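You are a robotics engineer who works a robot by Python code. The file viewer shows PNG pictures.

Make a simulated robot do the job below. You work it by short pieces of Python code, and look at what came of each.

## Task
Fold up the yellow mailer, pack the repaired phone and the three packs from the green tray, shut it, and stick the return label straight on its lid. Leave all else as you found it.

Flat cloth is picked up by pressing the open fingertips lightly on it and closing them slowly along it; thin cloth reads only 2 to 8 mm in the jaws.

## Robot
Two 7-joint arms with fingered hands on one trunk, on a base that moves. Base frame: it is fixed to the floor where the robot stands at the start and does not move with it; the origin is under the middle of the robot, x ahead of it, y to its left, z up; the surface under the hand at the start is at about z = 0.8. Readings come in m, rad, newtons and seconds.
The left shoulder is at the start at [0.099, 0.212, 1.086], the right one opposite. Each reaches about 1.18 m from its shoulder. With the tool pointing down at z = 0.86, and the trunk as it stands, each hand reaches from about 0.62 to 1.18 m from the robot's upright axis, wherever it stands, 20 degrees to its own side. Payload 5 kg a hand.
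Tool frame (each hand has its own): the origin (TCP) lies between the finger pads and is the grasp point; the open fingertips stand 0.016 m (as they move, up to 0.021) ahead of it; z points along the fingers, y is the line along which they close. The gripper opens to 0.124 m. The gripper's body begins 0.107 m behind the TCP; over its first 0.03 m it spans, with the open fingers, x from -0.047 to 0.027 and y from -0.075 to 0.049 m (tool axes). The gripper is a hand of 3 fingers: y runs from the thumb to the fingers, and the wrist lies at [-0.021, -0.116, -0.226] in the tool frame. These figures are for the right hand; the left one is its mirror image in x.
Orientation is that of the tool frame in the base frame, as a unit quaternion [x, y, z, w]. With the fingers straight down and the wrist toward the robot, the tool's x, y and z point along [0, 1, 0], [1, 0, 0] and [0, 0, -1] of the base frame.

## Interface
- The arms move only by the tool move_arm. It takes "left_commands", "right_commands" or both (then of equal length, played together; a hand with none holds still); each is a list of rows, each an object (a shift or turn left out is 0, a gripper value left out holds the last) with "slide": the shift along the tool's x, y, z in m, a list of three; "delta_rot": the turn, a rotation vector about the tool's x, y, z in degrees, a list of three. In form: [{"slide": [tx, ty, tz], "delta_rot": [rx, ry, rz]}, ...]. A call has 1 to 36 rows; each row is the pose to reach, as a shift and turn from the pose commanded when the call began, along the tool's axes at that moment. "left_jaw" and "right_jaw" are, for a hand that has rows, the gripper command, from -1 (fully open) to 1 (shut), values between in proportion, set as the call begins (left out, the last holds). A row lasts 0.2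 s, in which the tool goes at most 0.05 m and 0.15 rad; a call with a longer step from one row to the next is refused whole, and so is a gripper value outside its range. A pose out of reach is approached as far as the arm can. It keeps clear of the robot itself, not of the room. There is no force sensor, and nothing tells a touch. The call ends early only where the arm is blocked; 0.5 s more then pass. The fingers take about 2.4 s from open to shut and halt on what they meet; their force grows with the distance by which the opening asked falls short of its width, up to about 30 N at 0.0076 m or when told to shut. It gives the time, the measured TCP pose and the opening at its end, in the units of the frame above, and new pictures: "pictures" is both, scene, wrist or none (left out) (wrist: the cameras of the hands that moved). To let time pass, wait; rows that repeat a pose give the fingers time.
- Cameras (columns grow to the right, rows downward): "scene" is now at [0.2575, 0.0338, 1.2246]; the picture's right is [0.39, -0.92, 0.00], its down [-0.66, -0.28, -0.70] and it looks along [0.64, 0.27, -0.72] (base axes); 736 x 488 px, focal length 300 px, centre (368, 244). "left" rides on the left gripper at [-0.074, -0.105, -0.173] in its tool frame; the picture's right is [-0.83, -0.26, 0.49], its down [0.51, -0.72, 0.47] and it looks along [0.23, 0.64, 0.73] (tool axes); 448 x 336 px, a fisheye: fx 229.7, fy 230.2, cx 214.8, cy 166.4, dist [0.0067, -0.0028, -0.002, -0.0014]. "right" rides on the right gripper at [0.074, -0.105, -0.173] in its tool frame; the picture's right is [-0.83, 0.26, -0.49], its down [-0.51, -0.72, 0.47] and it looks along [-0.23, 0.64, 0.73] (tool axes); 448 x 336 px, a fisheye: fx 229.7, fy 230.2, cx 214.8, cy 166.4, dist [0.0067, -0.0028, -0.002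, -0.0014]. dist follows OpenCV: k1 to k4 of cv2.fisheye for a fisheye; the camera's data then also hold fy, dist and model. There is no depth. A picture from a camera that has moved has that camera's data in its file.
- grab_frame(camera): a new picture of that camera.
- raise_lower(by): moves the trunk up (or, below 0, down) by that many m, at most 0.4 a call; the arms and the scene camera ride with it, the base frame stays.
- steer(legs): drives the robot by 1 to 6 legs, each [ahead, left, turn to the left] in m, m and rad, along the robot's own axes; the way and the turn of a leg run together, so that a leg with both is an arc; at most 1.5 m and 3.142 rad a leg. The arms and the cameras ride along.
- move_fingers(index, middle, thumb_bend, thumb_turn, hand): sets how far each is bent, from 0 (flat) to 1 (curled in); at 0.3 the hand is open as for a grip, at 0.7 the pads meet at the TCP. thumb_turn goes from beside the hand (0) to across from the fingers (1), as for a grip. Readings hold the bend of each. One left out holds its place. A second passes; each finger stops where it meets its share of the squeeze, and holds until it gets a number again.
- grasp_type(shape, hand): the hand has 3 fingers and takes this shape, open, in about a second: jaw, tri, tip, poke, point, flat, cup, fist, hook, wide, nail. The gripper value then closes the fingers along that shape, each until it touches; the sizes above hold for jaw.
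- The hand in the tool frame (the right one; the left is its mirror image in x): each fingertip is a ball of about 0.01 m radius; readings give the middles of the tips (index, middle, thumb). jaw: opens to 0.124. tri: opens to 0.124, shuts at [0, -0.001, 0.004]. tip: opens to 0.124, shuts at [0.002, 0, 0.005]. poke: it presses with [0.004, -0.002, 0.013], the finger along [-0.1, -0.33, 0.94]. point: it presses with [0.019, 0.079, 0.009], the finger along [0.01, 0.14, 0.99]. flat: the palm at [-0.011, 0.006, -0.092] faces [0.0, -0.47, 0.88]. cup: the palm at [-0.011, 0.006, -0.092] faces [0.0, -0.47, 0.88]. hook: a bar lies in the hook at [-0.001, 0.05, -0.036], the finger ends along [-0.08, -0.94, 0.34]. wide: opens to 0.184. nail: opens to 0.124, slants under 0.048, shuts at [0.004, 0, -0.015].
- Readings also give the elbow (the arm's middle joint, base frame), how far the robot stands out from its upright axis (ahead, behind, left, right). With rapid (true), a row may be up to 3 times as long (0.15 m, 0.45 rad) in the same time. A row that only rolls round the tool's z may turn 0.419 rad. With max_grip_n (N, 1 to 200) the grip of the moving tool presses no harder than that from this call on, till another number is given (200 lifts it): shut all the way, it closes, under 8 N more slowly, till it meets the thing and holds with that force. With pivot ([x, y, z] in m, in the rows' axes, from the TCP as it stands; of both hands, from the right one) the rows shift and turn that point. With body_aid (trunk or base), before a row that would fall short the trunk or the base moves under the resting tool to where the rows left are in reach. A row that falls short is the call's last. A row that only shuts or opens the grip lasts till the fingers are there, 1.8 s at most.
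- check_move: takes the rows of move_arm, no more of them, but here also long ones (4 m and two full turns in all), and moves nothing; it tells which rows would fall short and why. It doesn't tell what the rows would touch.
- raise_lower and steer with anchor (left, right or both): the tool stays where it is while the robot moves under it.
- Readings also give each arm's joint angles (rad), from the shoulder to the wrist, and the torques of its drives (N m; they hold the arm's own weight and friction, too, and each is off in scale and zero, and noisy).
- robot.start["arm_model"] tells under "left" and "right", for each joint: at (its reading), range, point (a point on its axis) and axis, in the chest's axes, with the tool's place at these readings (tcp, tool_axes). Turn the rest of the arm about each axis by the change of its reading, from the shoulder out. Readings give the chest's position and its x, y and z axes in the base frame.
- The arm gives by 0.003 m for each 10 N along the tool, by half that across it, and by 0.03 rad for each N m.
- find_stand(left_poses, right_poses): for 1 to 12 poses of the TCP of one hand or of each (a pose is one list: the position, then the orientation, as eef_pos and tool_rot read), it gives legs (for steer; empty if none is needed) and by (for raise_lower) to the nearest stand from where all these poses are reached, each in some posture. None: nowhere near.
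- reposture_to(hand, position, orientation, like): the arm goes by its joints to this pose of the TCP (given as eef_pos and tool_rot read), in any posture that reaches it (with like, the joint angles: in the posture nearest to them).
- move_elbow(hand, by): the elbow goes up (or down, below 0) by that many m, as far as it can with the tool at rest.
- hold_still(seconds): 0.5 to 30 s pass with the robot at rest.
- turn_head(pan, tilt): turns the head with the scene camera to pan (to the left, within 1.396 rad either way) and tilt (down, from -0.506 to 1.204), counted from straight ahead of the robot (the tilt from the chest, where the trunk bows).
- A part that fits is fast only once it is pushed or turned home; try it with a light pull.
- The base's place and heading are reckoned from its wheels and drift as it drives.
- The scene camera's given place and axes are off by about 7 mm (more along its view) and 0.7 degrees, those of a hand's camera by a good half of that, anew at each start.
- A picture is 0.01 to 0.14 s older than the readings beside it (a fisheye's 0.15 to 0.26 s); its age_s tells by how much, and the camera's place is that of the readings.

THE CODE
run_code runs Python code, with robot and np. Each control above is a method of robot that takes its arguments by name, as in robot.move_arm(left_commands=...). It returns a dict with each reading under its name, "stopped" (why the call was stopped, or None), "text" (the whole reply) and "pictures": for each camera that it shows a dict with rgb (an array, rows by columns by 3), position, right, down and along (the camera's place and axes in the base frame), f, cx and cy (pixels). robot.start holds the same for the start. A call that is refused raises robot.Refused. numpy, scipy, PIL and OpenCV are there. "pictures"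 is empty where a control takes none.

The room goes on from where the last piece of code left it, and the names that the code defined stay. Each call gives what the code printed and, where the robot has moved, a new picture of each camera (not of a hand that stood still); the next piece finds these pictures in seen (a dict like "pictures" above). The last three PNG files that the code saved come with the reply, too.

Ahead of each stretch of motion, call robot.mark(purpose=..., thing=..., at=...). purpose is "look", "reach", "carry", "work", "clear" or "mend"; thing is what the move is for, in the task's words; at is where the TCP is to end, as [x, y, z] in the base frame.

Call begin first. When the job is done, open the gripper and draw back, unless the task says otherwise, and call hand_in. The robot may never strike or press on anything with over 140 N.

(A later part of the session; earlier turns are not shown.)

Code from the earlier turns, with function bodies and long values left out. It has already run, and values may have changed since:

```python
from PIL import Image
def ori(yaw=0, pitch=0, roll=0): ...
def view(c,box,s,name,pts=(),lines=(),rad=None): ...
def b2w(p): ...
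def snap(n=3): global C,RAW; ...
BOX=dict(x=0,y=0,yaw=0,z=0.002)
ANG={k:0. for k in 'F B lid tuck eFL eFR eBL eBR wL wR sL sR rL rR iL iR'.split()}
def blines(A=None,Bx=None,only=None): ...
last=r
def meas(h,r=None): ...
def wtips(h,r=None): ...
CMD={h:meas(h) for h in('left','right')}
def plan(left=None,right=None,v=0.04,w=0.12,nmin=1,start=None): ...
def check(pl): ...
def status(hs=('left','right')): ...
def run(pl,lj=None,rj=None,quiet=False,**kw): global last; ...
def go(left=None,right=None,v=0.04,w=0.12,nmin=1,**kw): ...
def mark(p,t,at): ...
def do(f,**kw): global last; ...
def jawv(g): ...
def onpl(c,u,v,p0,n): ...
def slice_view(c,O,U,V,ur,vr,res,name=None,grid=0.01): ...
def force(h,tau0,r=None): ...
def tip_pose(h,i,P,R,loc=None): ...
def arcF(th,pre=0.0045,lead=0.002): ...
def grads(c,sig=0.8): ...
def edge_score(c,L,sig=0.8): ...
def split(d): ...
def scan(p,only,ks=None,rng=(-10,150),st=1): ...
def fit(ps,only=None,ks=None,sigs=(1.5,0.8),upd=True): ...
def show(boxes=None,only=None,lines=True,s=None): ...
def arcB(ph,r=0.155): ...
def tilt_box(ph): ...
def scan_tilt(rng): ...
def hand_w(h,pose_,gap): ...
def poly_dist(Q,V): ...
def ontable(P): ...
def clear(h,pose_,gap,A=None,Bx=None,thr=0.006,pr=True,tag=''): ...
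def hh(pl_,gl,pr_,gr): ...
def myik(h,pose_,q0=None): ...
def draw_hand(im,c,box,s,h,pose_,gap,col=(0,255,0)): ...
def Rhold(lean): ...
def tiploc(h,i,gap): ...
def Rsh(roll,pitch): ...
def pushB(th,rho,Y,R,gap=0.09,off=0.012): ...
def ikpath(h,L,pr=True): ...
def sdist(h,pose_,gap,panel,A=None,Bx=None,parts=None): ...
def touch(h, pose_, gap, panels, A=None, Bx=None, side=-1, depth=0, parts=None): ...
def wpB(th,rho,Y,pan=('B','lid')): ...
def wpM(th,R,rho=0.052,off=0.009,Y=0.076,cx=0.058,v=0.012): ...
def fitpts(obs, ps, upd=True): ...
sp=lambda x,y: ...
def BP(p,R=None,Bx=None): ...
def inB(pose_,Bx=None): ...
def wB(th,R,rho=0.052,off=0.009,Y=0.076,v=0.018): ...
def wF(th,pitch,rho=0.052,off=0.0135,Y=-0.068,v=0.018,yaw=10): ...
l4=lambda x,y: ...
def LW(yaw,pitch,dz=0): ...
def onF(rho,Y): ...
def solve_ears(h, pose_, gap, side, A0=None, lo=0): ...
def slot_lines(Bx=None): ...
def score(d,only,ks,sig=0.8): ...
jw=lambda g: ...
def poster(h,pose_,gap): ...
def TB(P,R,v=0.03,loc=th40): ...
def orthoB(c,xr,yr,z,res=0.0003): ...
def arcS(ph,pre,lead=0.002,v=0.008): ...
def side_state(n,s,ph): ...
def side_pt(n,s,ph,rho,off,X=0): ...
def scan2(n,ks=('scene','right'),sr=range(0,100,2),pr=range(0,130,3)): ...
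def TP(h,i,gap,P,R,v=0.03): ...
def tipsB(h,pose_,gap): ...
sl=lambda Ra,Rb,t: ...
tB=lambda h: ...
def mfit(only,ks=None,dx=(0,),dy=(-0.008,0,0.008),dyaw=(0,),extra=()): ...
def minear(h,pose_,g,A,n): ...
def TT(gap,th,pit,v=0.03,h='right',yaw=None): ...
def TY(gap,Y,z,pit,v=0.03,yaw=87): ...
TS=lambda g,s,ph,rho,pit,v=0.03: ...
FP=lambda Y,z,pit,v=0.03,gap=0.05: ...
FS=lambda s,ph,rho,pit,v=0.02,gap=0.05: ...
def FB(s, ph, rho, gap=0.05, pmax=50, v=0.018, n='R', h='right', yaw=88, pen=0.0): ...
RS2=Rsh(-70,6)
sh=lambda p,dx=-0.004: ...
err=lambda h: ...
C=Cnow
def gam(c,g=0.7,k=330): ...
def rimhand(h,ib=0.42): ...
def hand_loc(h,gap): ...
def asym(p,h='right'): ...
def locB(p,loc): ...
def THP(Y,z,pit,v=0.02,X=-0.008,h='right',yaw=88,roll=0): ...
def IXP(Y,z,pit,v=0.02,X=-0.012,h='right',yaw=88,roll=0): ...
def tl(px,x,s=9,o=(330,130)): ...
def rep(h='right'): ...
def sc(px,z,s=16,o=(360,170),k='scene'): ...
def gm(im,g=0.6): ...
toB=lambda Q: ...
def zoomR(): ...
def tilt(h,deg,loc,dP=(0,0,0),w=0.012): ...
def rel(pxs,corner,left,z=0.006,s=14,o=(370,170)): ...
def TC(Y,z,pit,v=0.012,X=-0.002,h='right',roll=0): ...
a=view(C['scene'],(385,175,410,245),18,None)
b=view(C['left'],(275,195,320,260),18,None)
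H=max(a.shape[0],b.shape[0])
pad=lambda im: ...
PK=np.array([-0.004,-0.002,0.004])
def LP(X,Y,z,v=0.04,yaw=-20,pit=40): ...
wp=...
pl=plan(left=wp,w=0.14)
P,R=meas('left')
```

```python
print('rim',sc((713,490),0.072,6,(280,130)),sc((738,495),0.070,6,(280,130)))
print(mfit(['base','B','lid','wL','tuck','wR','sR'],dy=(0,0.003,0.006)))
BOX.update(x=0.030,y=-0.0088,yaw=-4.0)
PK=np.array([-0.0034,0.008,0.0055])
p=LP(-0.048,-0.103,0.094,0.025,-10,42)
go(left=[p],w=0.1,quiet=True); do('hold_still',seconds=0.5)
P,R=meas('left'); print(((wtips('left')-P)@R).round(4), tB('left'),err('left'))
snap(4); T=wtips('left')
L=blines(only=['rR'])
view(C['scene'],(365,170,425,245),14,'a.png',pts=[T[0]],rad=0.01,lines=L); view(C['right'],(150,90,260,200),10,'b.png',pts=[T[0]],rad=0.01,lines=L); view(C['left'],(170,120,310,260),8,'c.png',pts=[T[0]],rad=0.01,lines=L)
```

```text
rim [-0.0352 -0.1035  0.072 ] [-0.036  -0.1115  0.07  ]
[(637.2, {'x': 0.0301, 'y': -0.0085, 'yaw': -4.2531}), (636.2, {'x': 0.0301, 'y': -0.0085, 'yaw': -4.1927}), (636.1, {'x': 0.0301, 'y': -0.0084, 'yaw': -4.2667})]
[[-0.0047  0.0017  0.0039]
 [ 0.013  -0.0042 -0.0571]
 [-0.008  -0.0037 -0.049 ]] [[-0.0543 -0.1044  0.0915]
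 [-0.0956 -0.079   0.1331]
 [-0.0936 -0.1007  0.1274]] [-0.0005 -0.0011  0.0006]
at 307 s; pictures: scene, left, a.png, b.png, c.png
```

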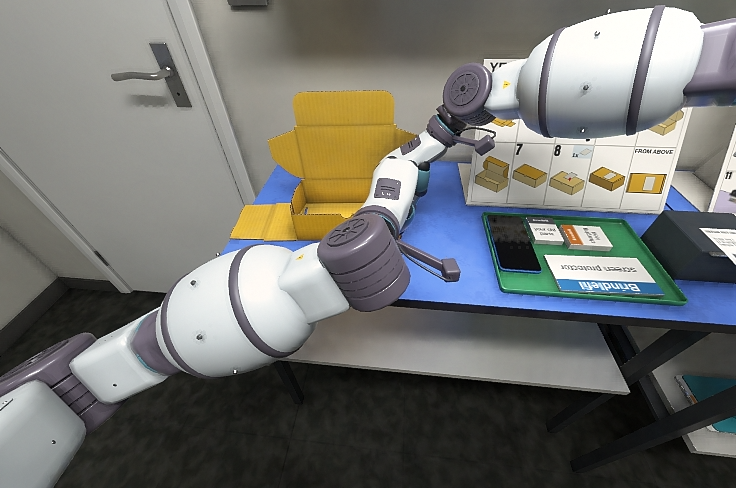

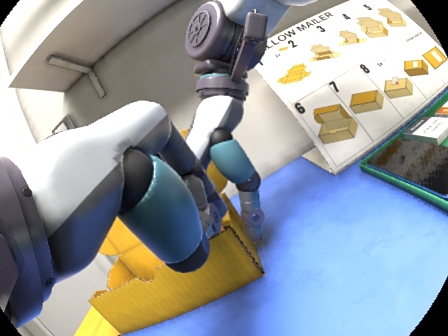

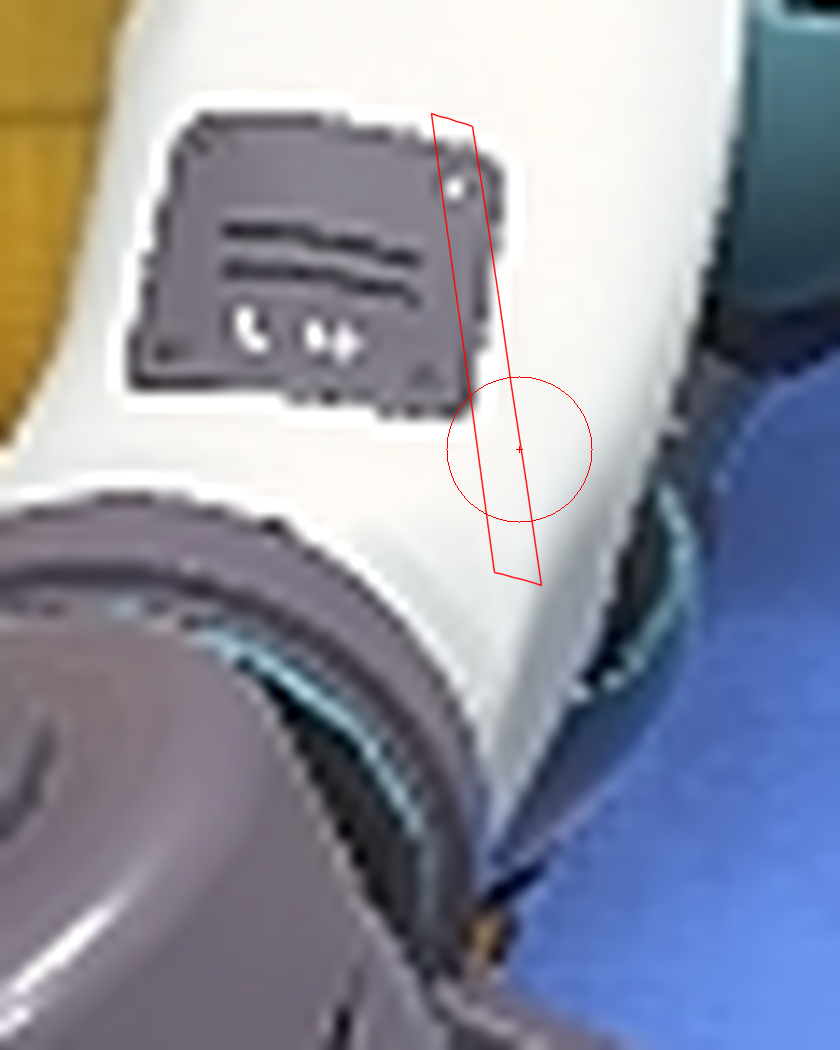

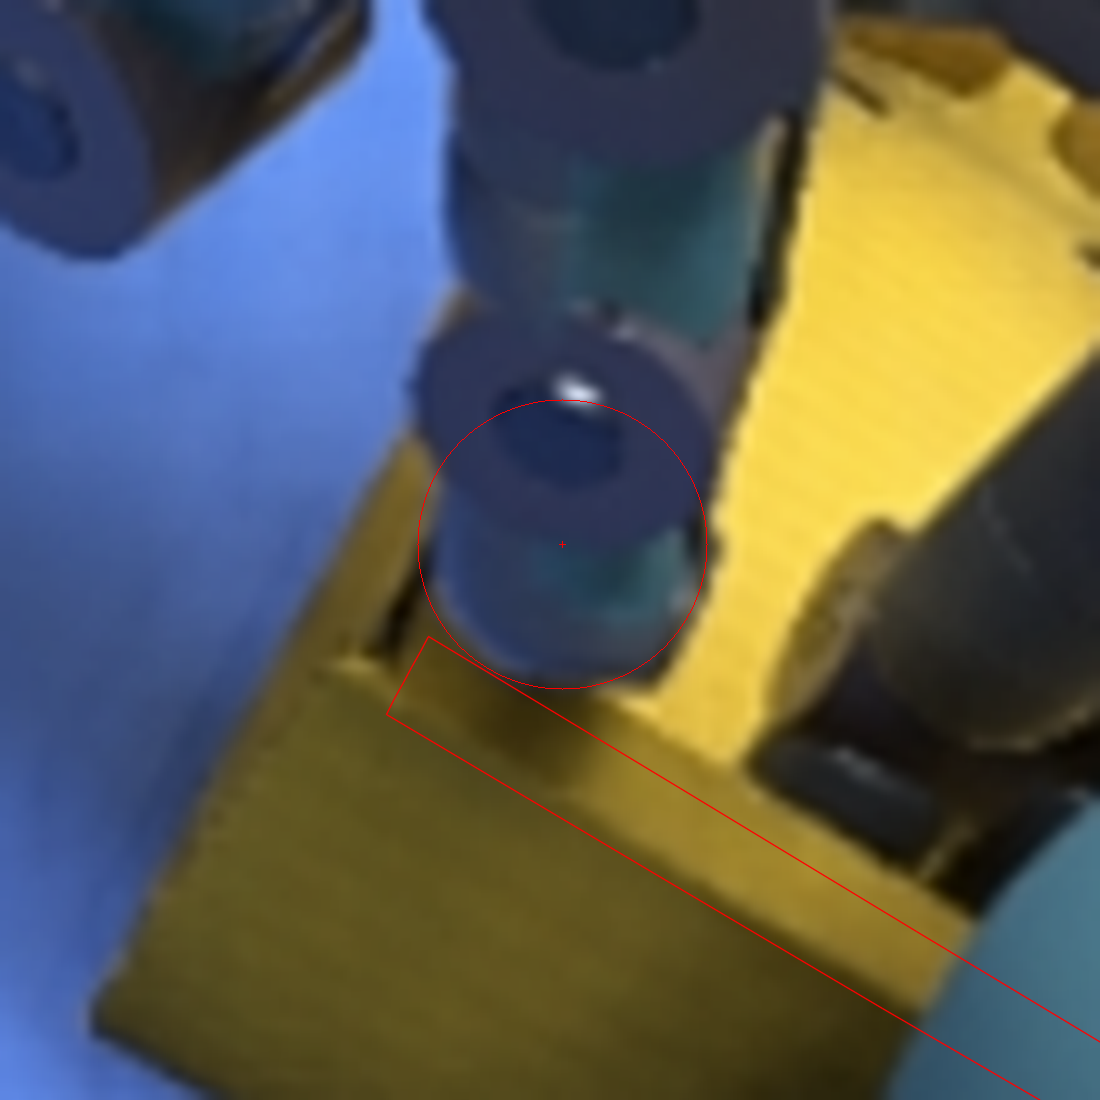

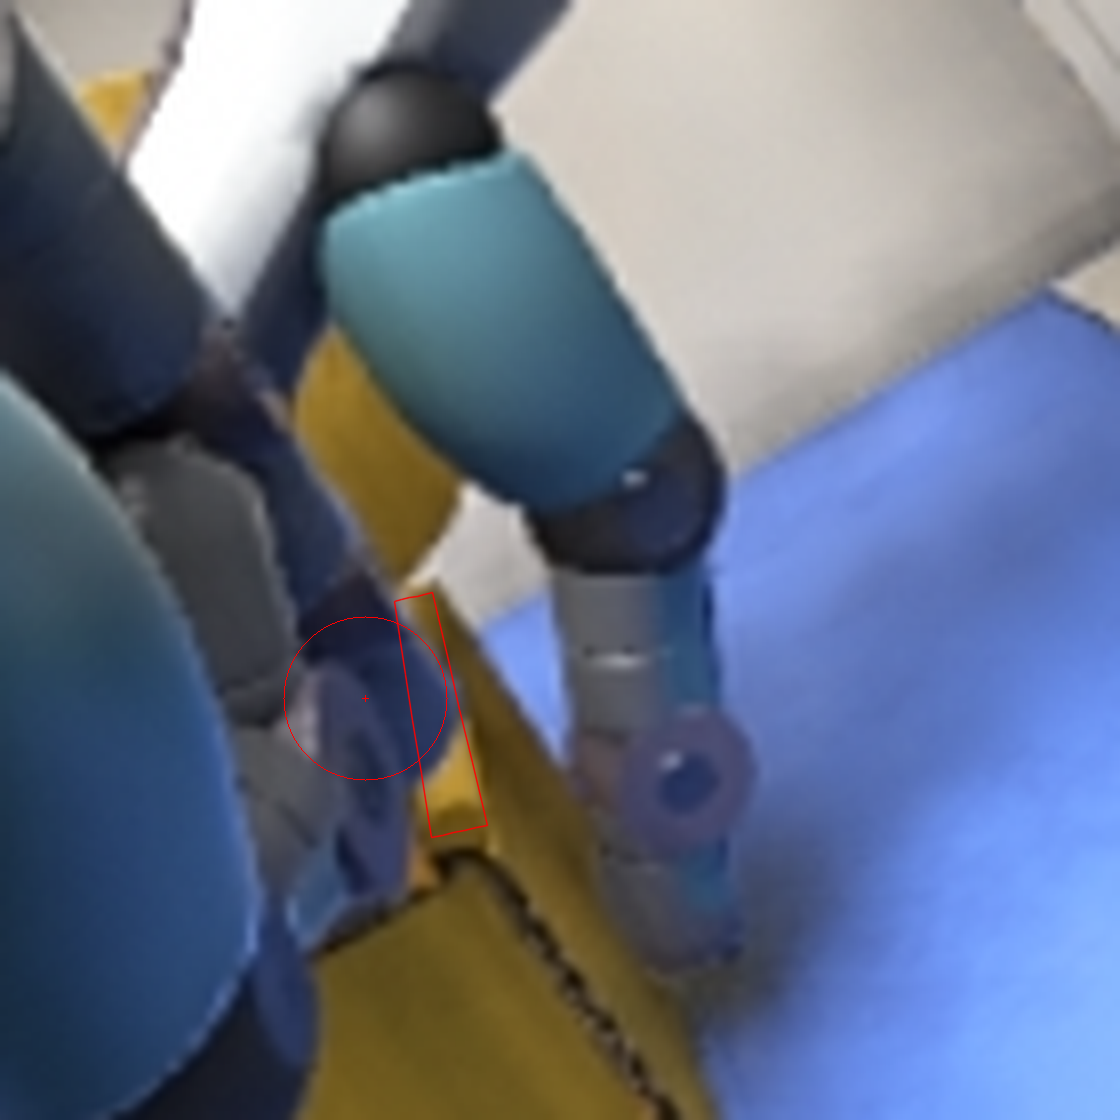

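```python
PK=np.array([-0.0047,0.0017,0.0039])
mark('work','yellow mailer: press the right rim home',LP(-0.047,-0.1015,0.079,0.01,-10,42)[0])
Pc,Rc=CMD['right']
go(left=[LP(-0.0465,-0.1008,0.085,0.004,-10,42)],right=[(Pc+[0,0,0.0],Rc)],rj=1,quiet=True,max_grip_n=12); do('hold_still',seconds=0.5)
tauL=last['left_joint torques']
def repL(): print('L tip',tB('left')[0],'err',(err('left')*1000).round(1),'F',force('left',tauL),'bend',last['left_bend'],'| R',tB('right').tolist())
repL()
go(left=[LP(-0.0465,-0.1008,0.075,0.003,-10,42)],right=[(Pc+[0,0,-0.003],Rc)],quiet=True); repL()
def zoomP():
    snap(4); view(C['right'],(150,110,250,210),11,'b.png'); view(C['left'],(190,170,280,270),11,'c.png')
zoomP()
```

```text
L tip [-0.0459 -0.1016  0.0867] err [ 0.5 -0.9  1.7] F [0. 0. 0.] bend [0.71, 0.93, 1.0, 1.0] | R [[-0.0105, -0.0903, 0.0197], [0.0123, -0.0914, 0.0211], [-0.0035, -0.117, 0.0222]]
L tip [-0.045  -0.1041  0.0807] err [-0.6 -2.7  5.7] F [ 1.2 -0.8 -7.9] bend [0.7, 0.93, 1.0, 1.0] | R [[-0.0111, -0.0914, 0.0199], [0.0121, -0.0919, 0.0207], [-0.0038, -0.1175, 0.0218]]
at 310 s; pictures: scene, left, b.png, c.png
```

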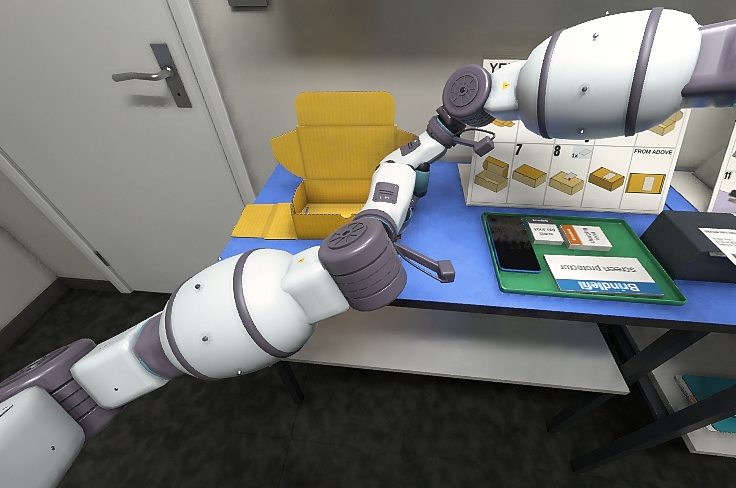

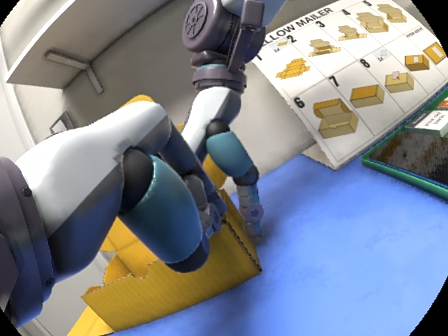

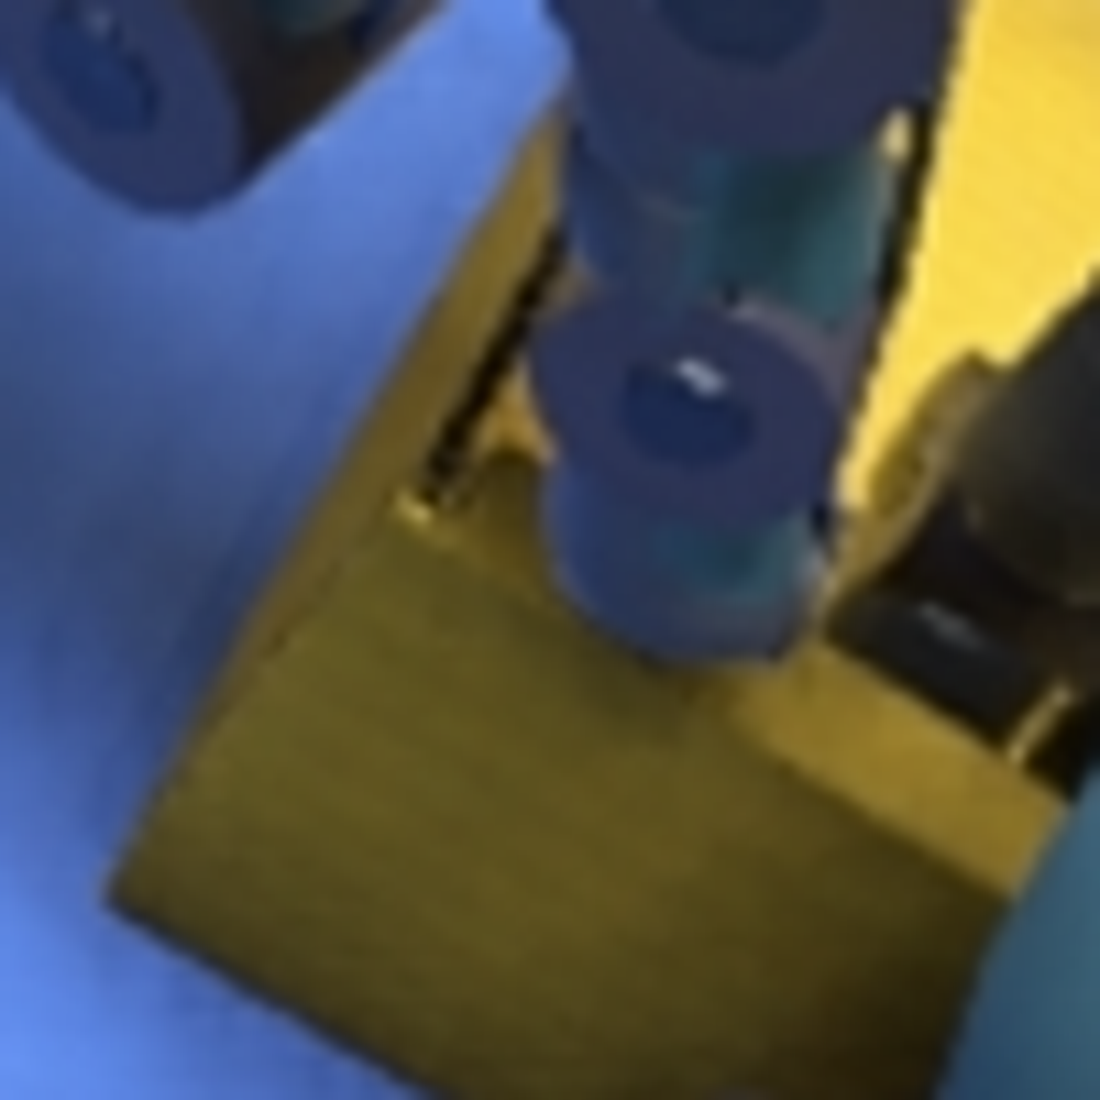

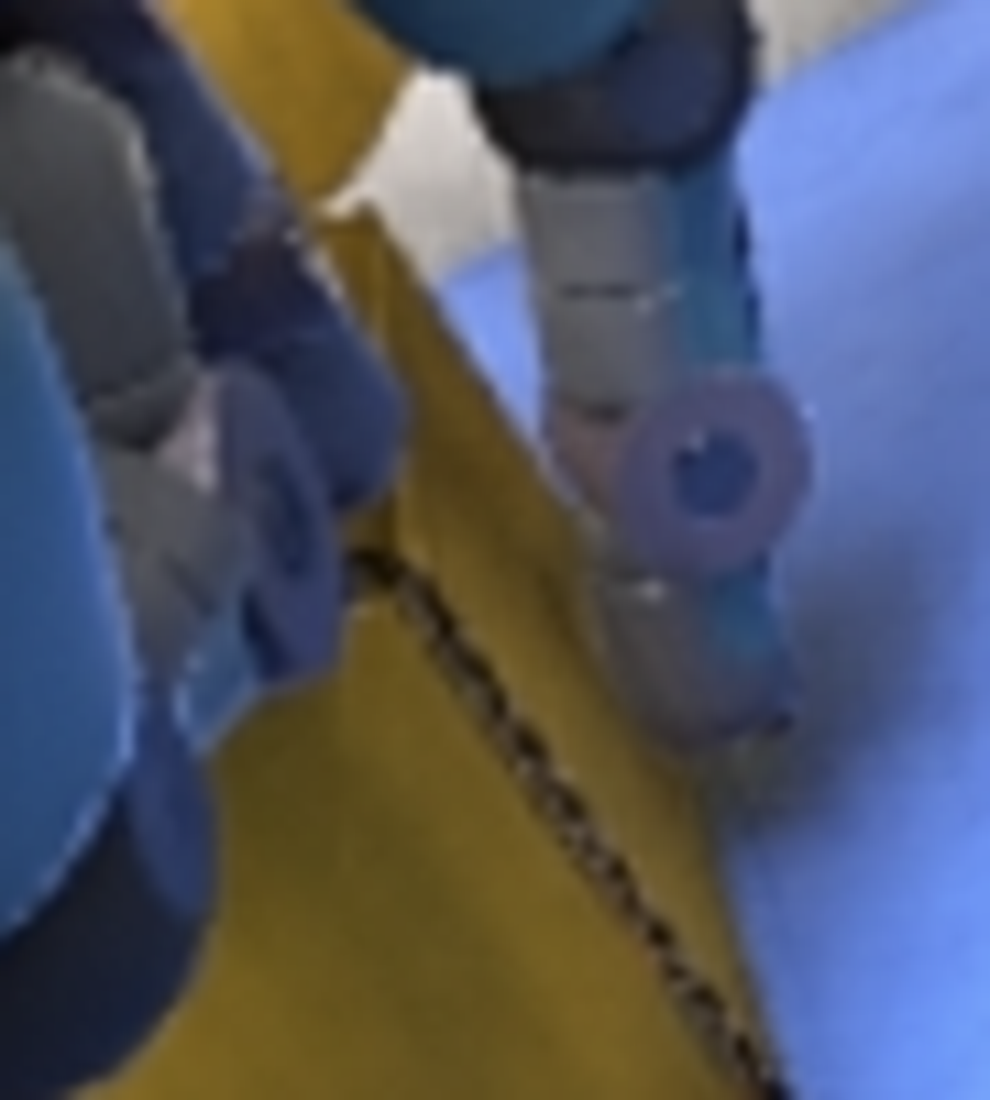

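```python
go(left=[LP(-0.0465,-0.097,0.0765,0.002,-10,42),LP(-0.0465,-0.0965,0.064,0.003,-10,42)],quiet=True); do('hold_still',seconds=0.5); repL(); zoomP()
```

```text
L tip [-0.0464 -0.1013  0.0785] err [-1.2 -3.2 14.1] F [  1.3  -2.2 -31.6] bend [0.7, 0.93, 1.0, 1.0] | R [[-0.0127, -0.0908, 0.018], [0.0111, -0.0914, 0.0198], [-0.0035, -0.1179, 0.0211]]
at 312 s; pictures: scene, b.png, c.png
```

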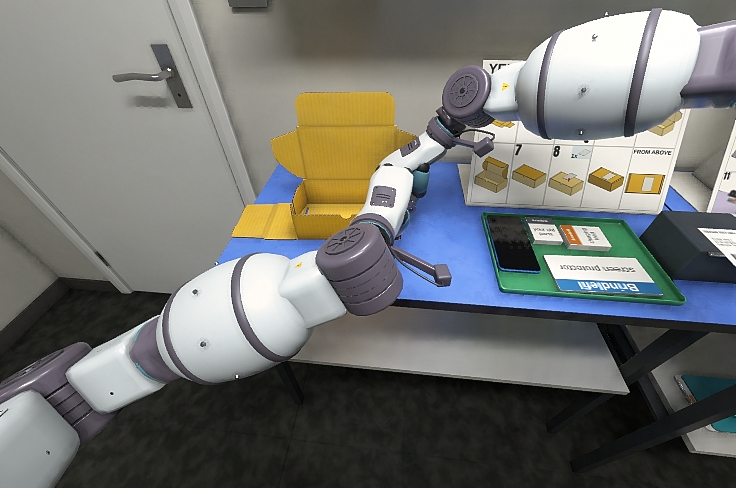

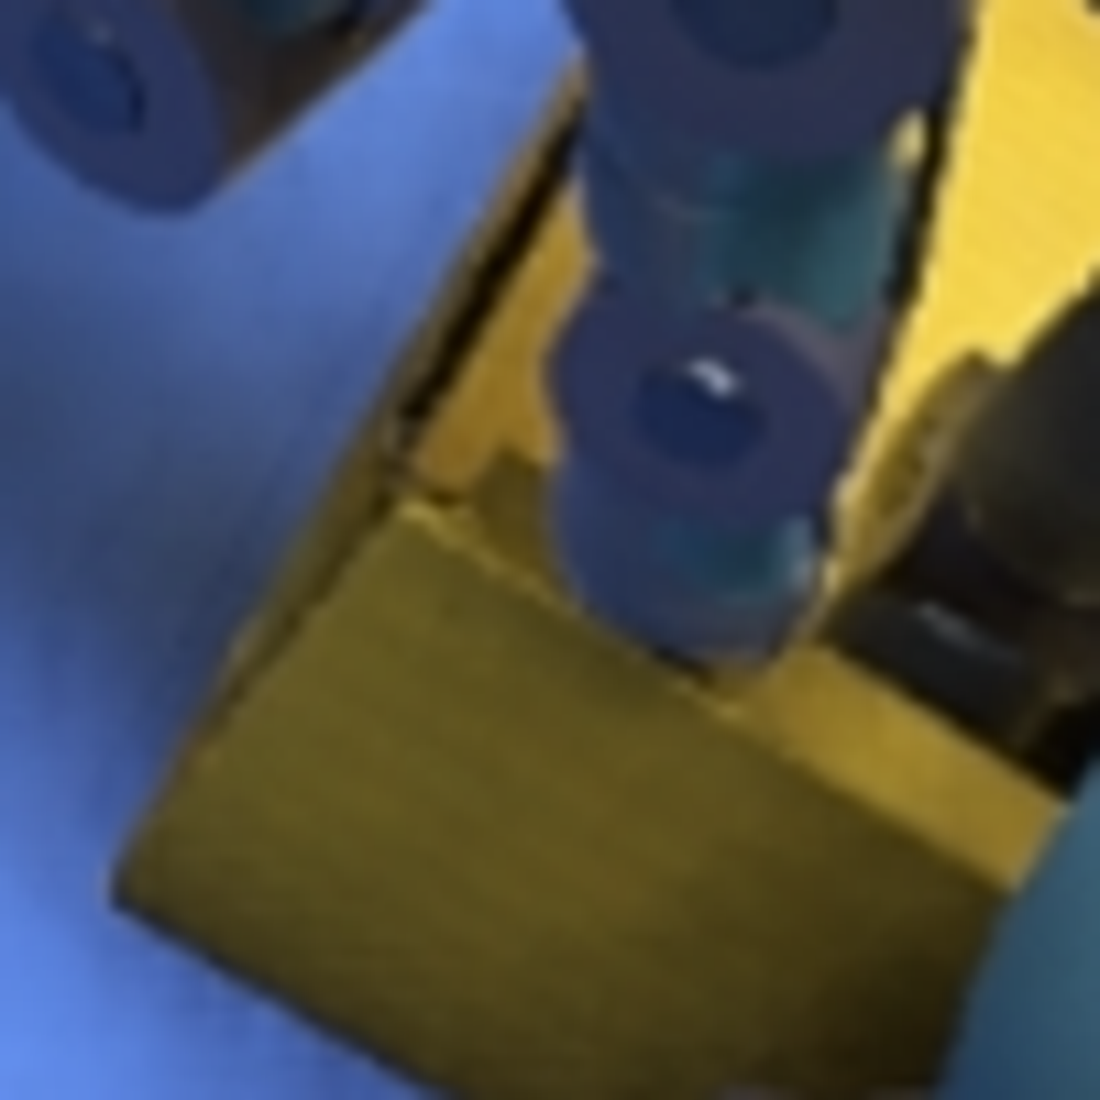

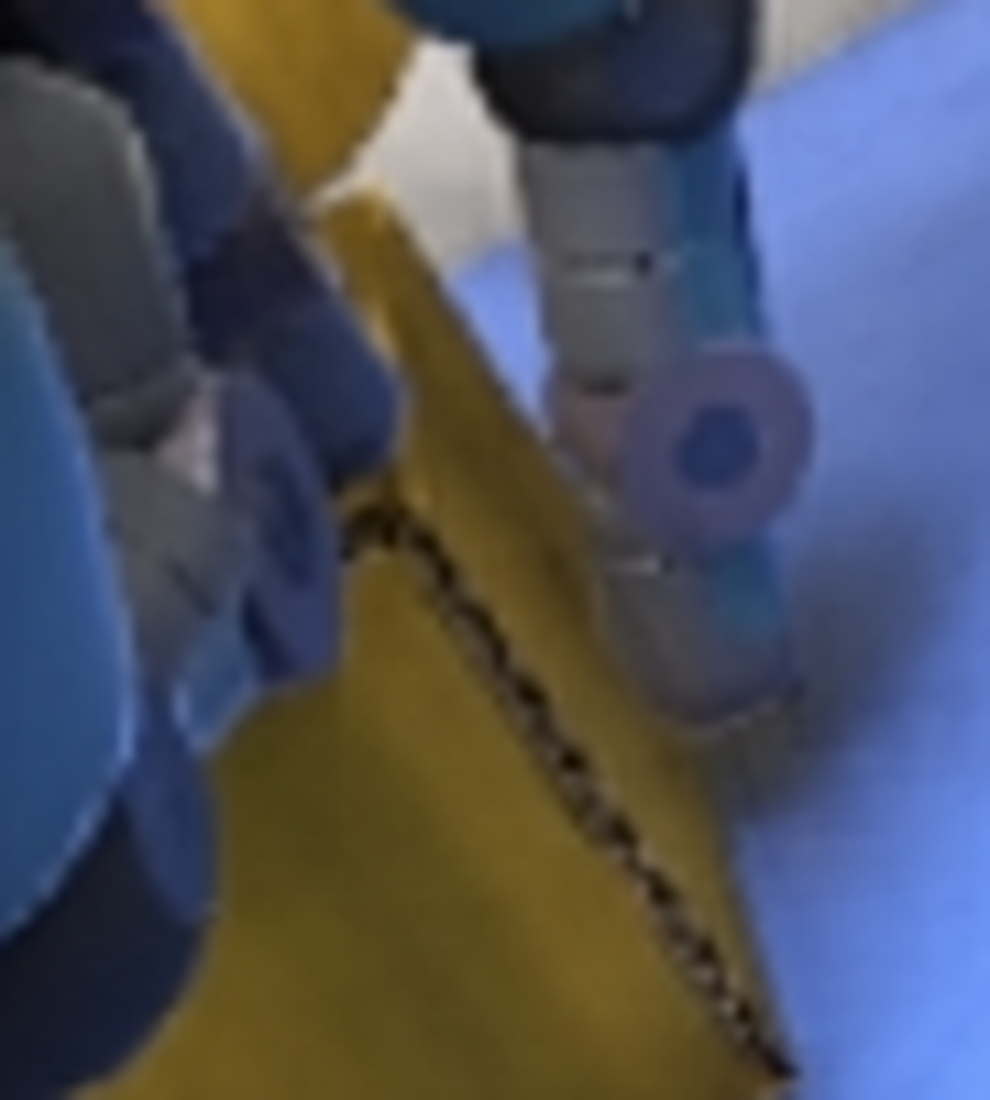

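```python
mark('clear','yellow mailer: right side wall',LP(-0.055,-0.09,0.10,0.01,-10,42)[0])
Pc,Rc=CMD['right']
go(right=[(Pc+[0,0.002,0.003],Rc,0.001)],rj=jawv(0.034),nmin=4,quiet=True,max_grip_n=200)
go(left=[LP(-0.0465,-0.101,0.082,0.005,-10,42),LP(-0.075,-0.06,0.11,0.025,-10,42)],quiet=True); repL()
snap(4); view(C['right'],(150,110,290,230),8,'b.png'); view(C['left'],(170,150,310,290),8,'c.png'); view(C['scene'],(365,170,425,245),14,'a.png')
```

```text
L tip [-0.0736 -0.0609  0.1105] err [ 1.1 -1.3  0.5] F [ 2.7 -0.5 -2.1] bend [0.71, 0.93, 1.0, 1.0] | R [[-0.009, -0.0732, 0.019], [0.015, -0.0736, 0.0201], [-0.0011, -0.1439, 0.0223]]
at 316 s; pictures: scene, right, left, b.png, c.png, a.png
```

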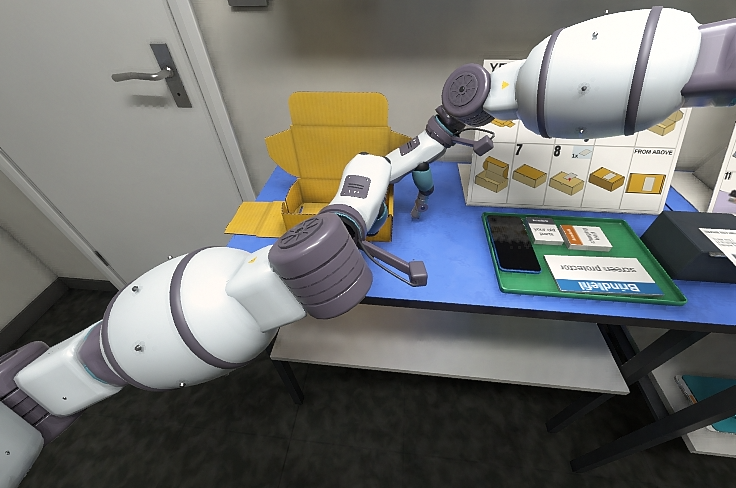

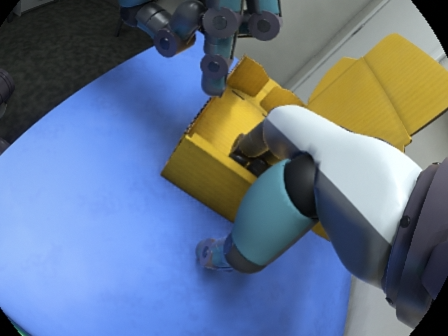

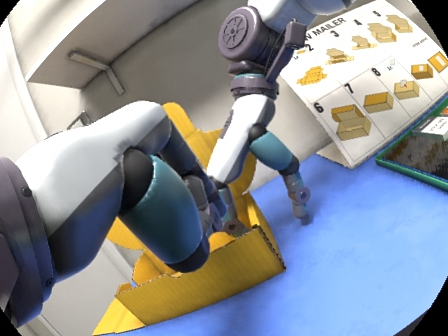

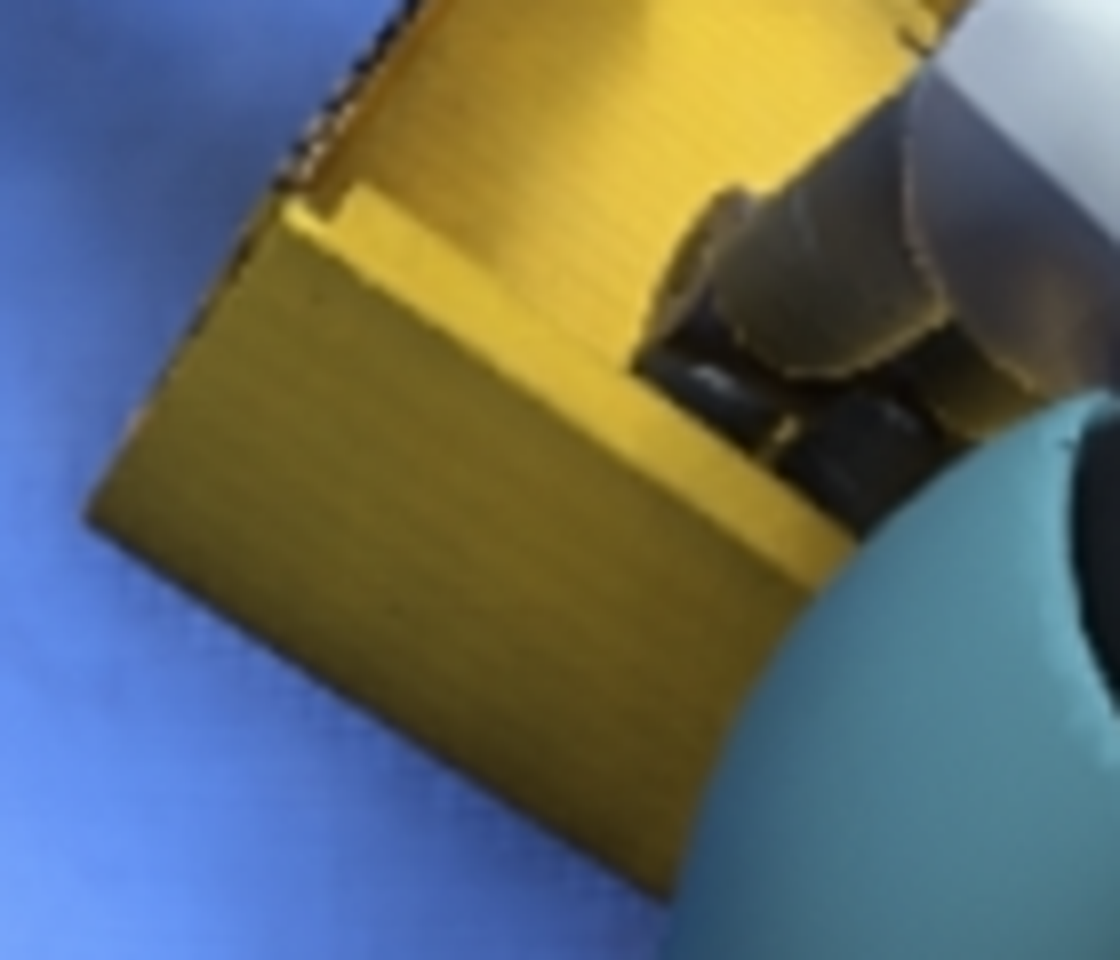

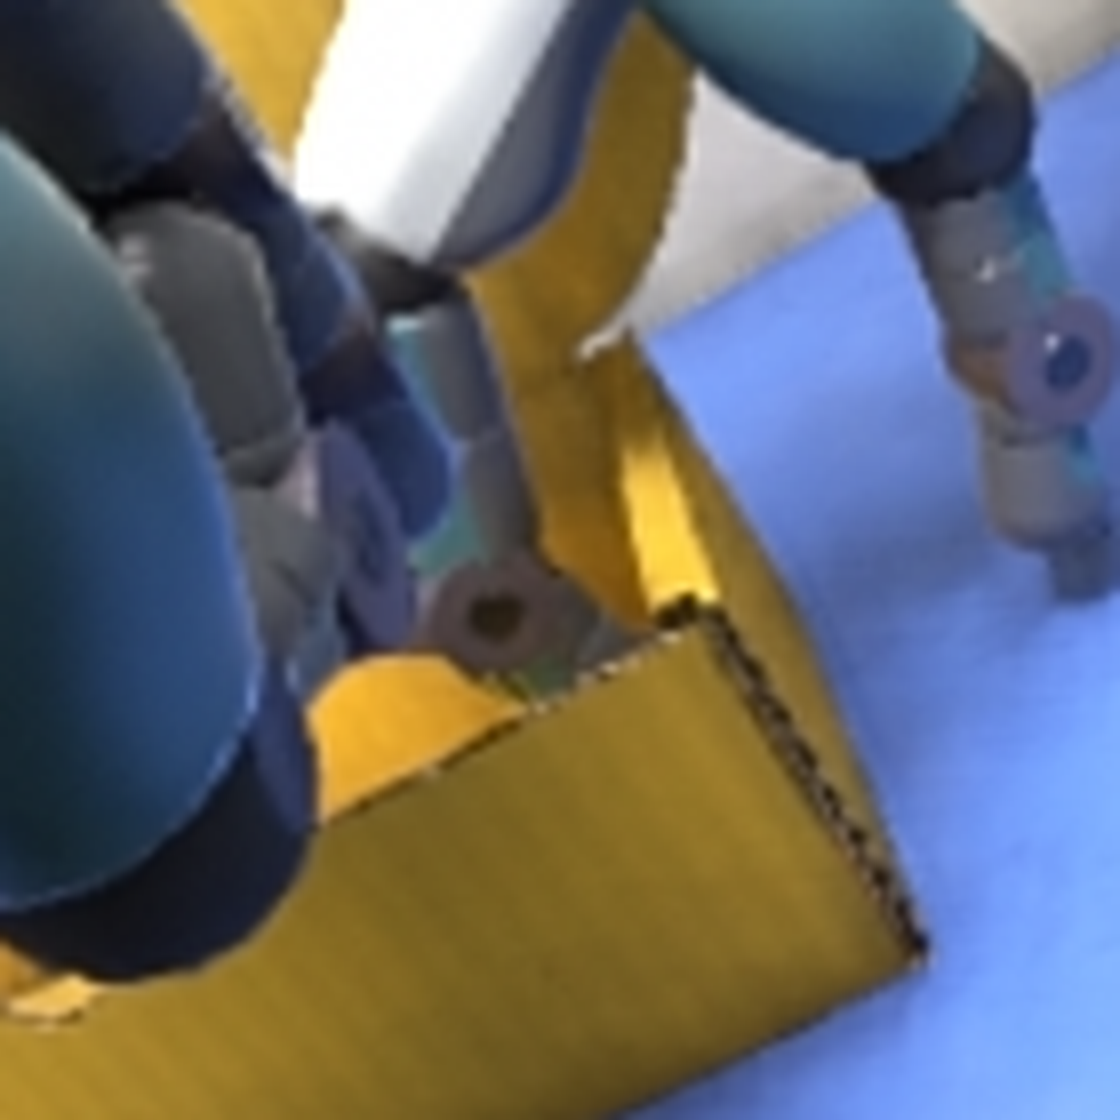

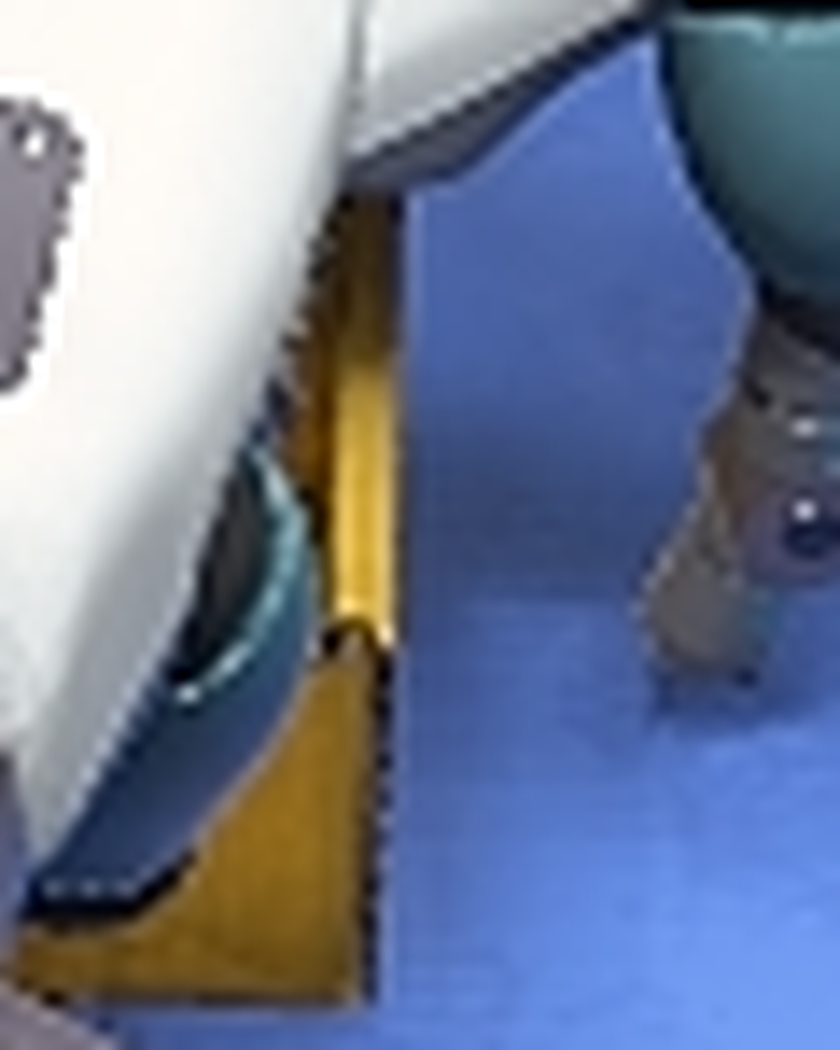

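```python
ANG.update(F=86,B=87,sR=90,rR=82,iR=98); BOX.update(x=0.029,y=0.008,yaw=-7)
print(mfit(['base','B','lid','wL','tuck','wR','sR','sL','iL'],dy=(-0.004,0,0.004),dyaw=(-2,2),extra=('B',)))
print(fit(['F'],['F'],sigs=(0.8,)),fit(['eFL','eBL'],['eFL','eBL'],sigs=(1.5,0.8)),fit(['tuck'],['tuck']))
show(boxes={'scene':(200,80,460,280),'left':(60,80,330,336),'right':(130,20,400,240)})
```

```text
[(938.3, {'x': 0.0295, 'y': 0.0068, 'yaw': -8.8258, 'B': 89.2331}), (938.1, {'x': 0.0292, 'y': 0.0068, 'yaw': -8.8844, 'B': 88.9379}), (937.8, {'x': 0.0296, 'y': 0.0068, 'yaw': -8.8936, 'B': 88.9636})]
{'F': 86.6016} {'eFL': 80.4064, 'eBL': 75.7752} {'tuck': 2.3609}
at 316 s; pictures: a.png, b.png, c.png
```

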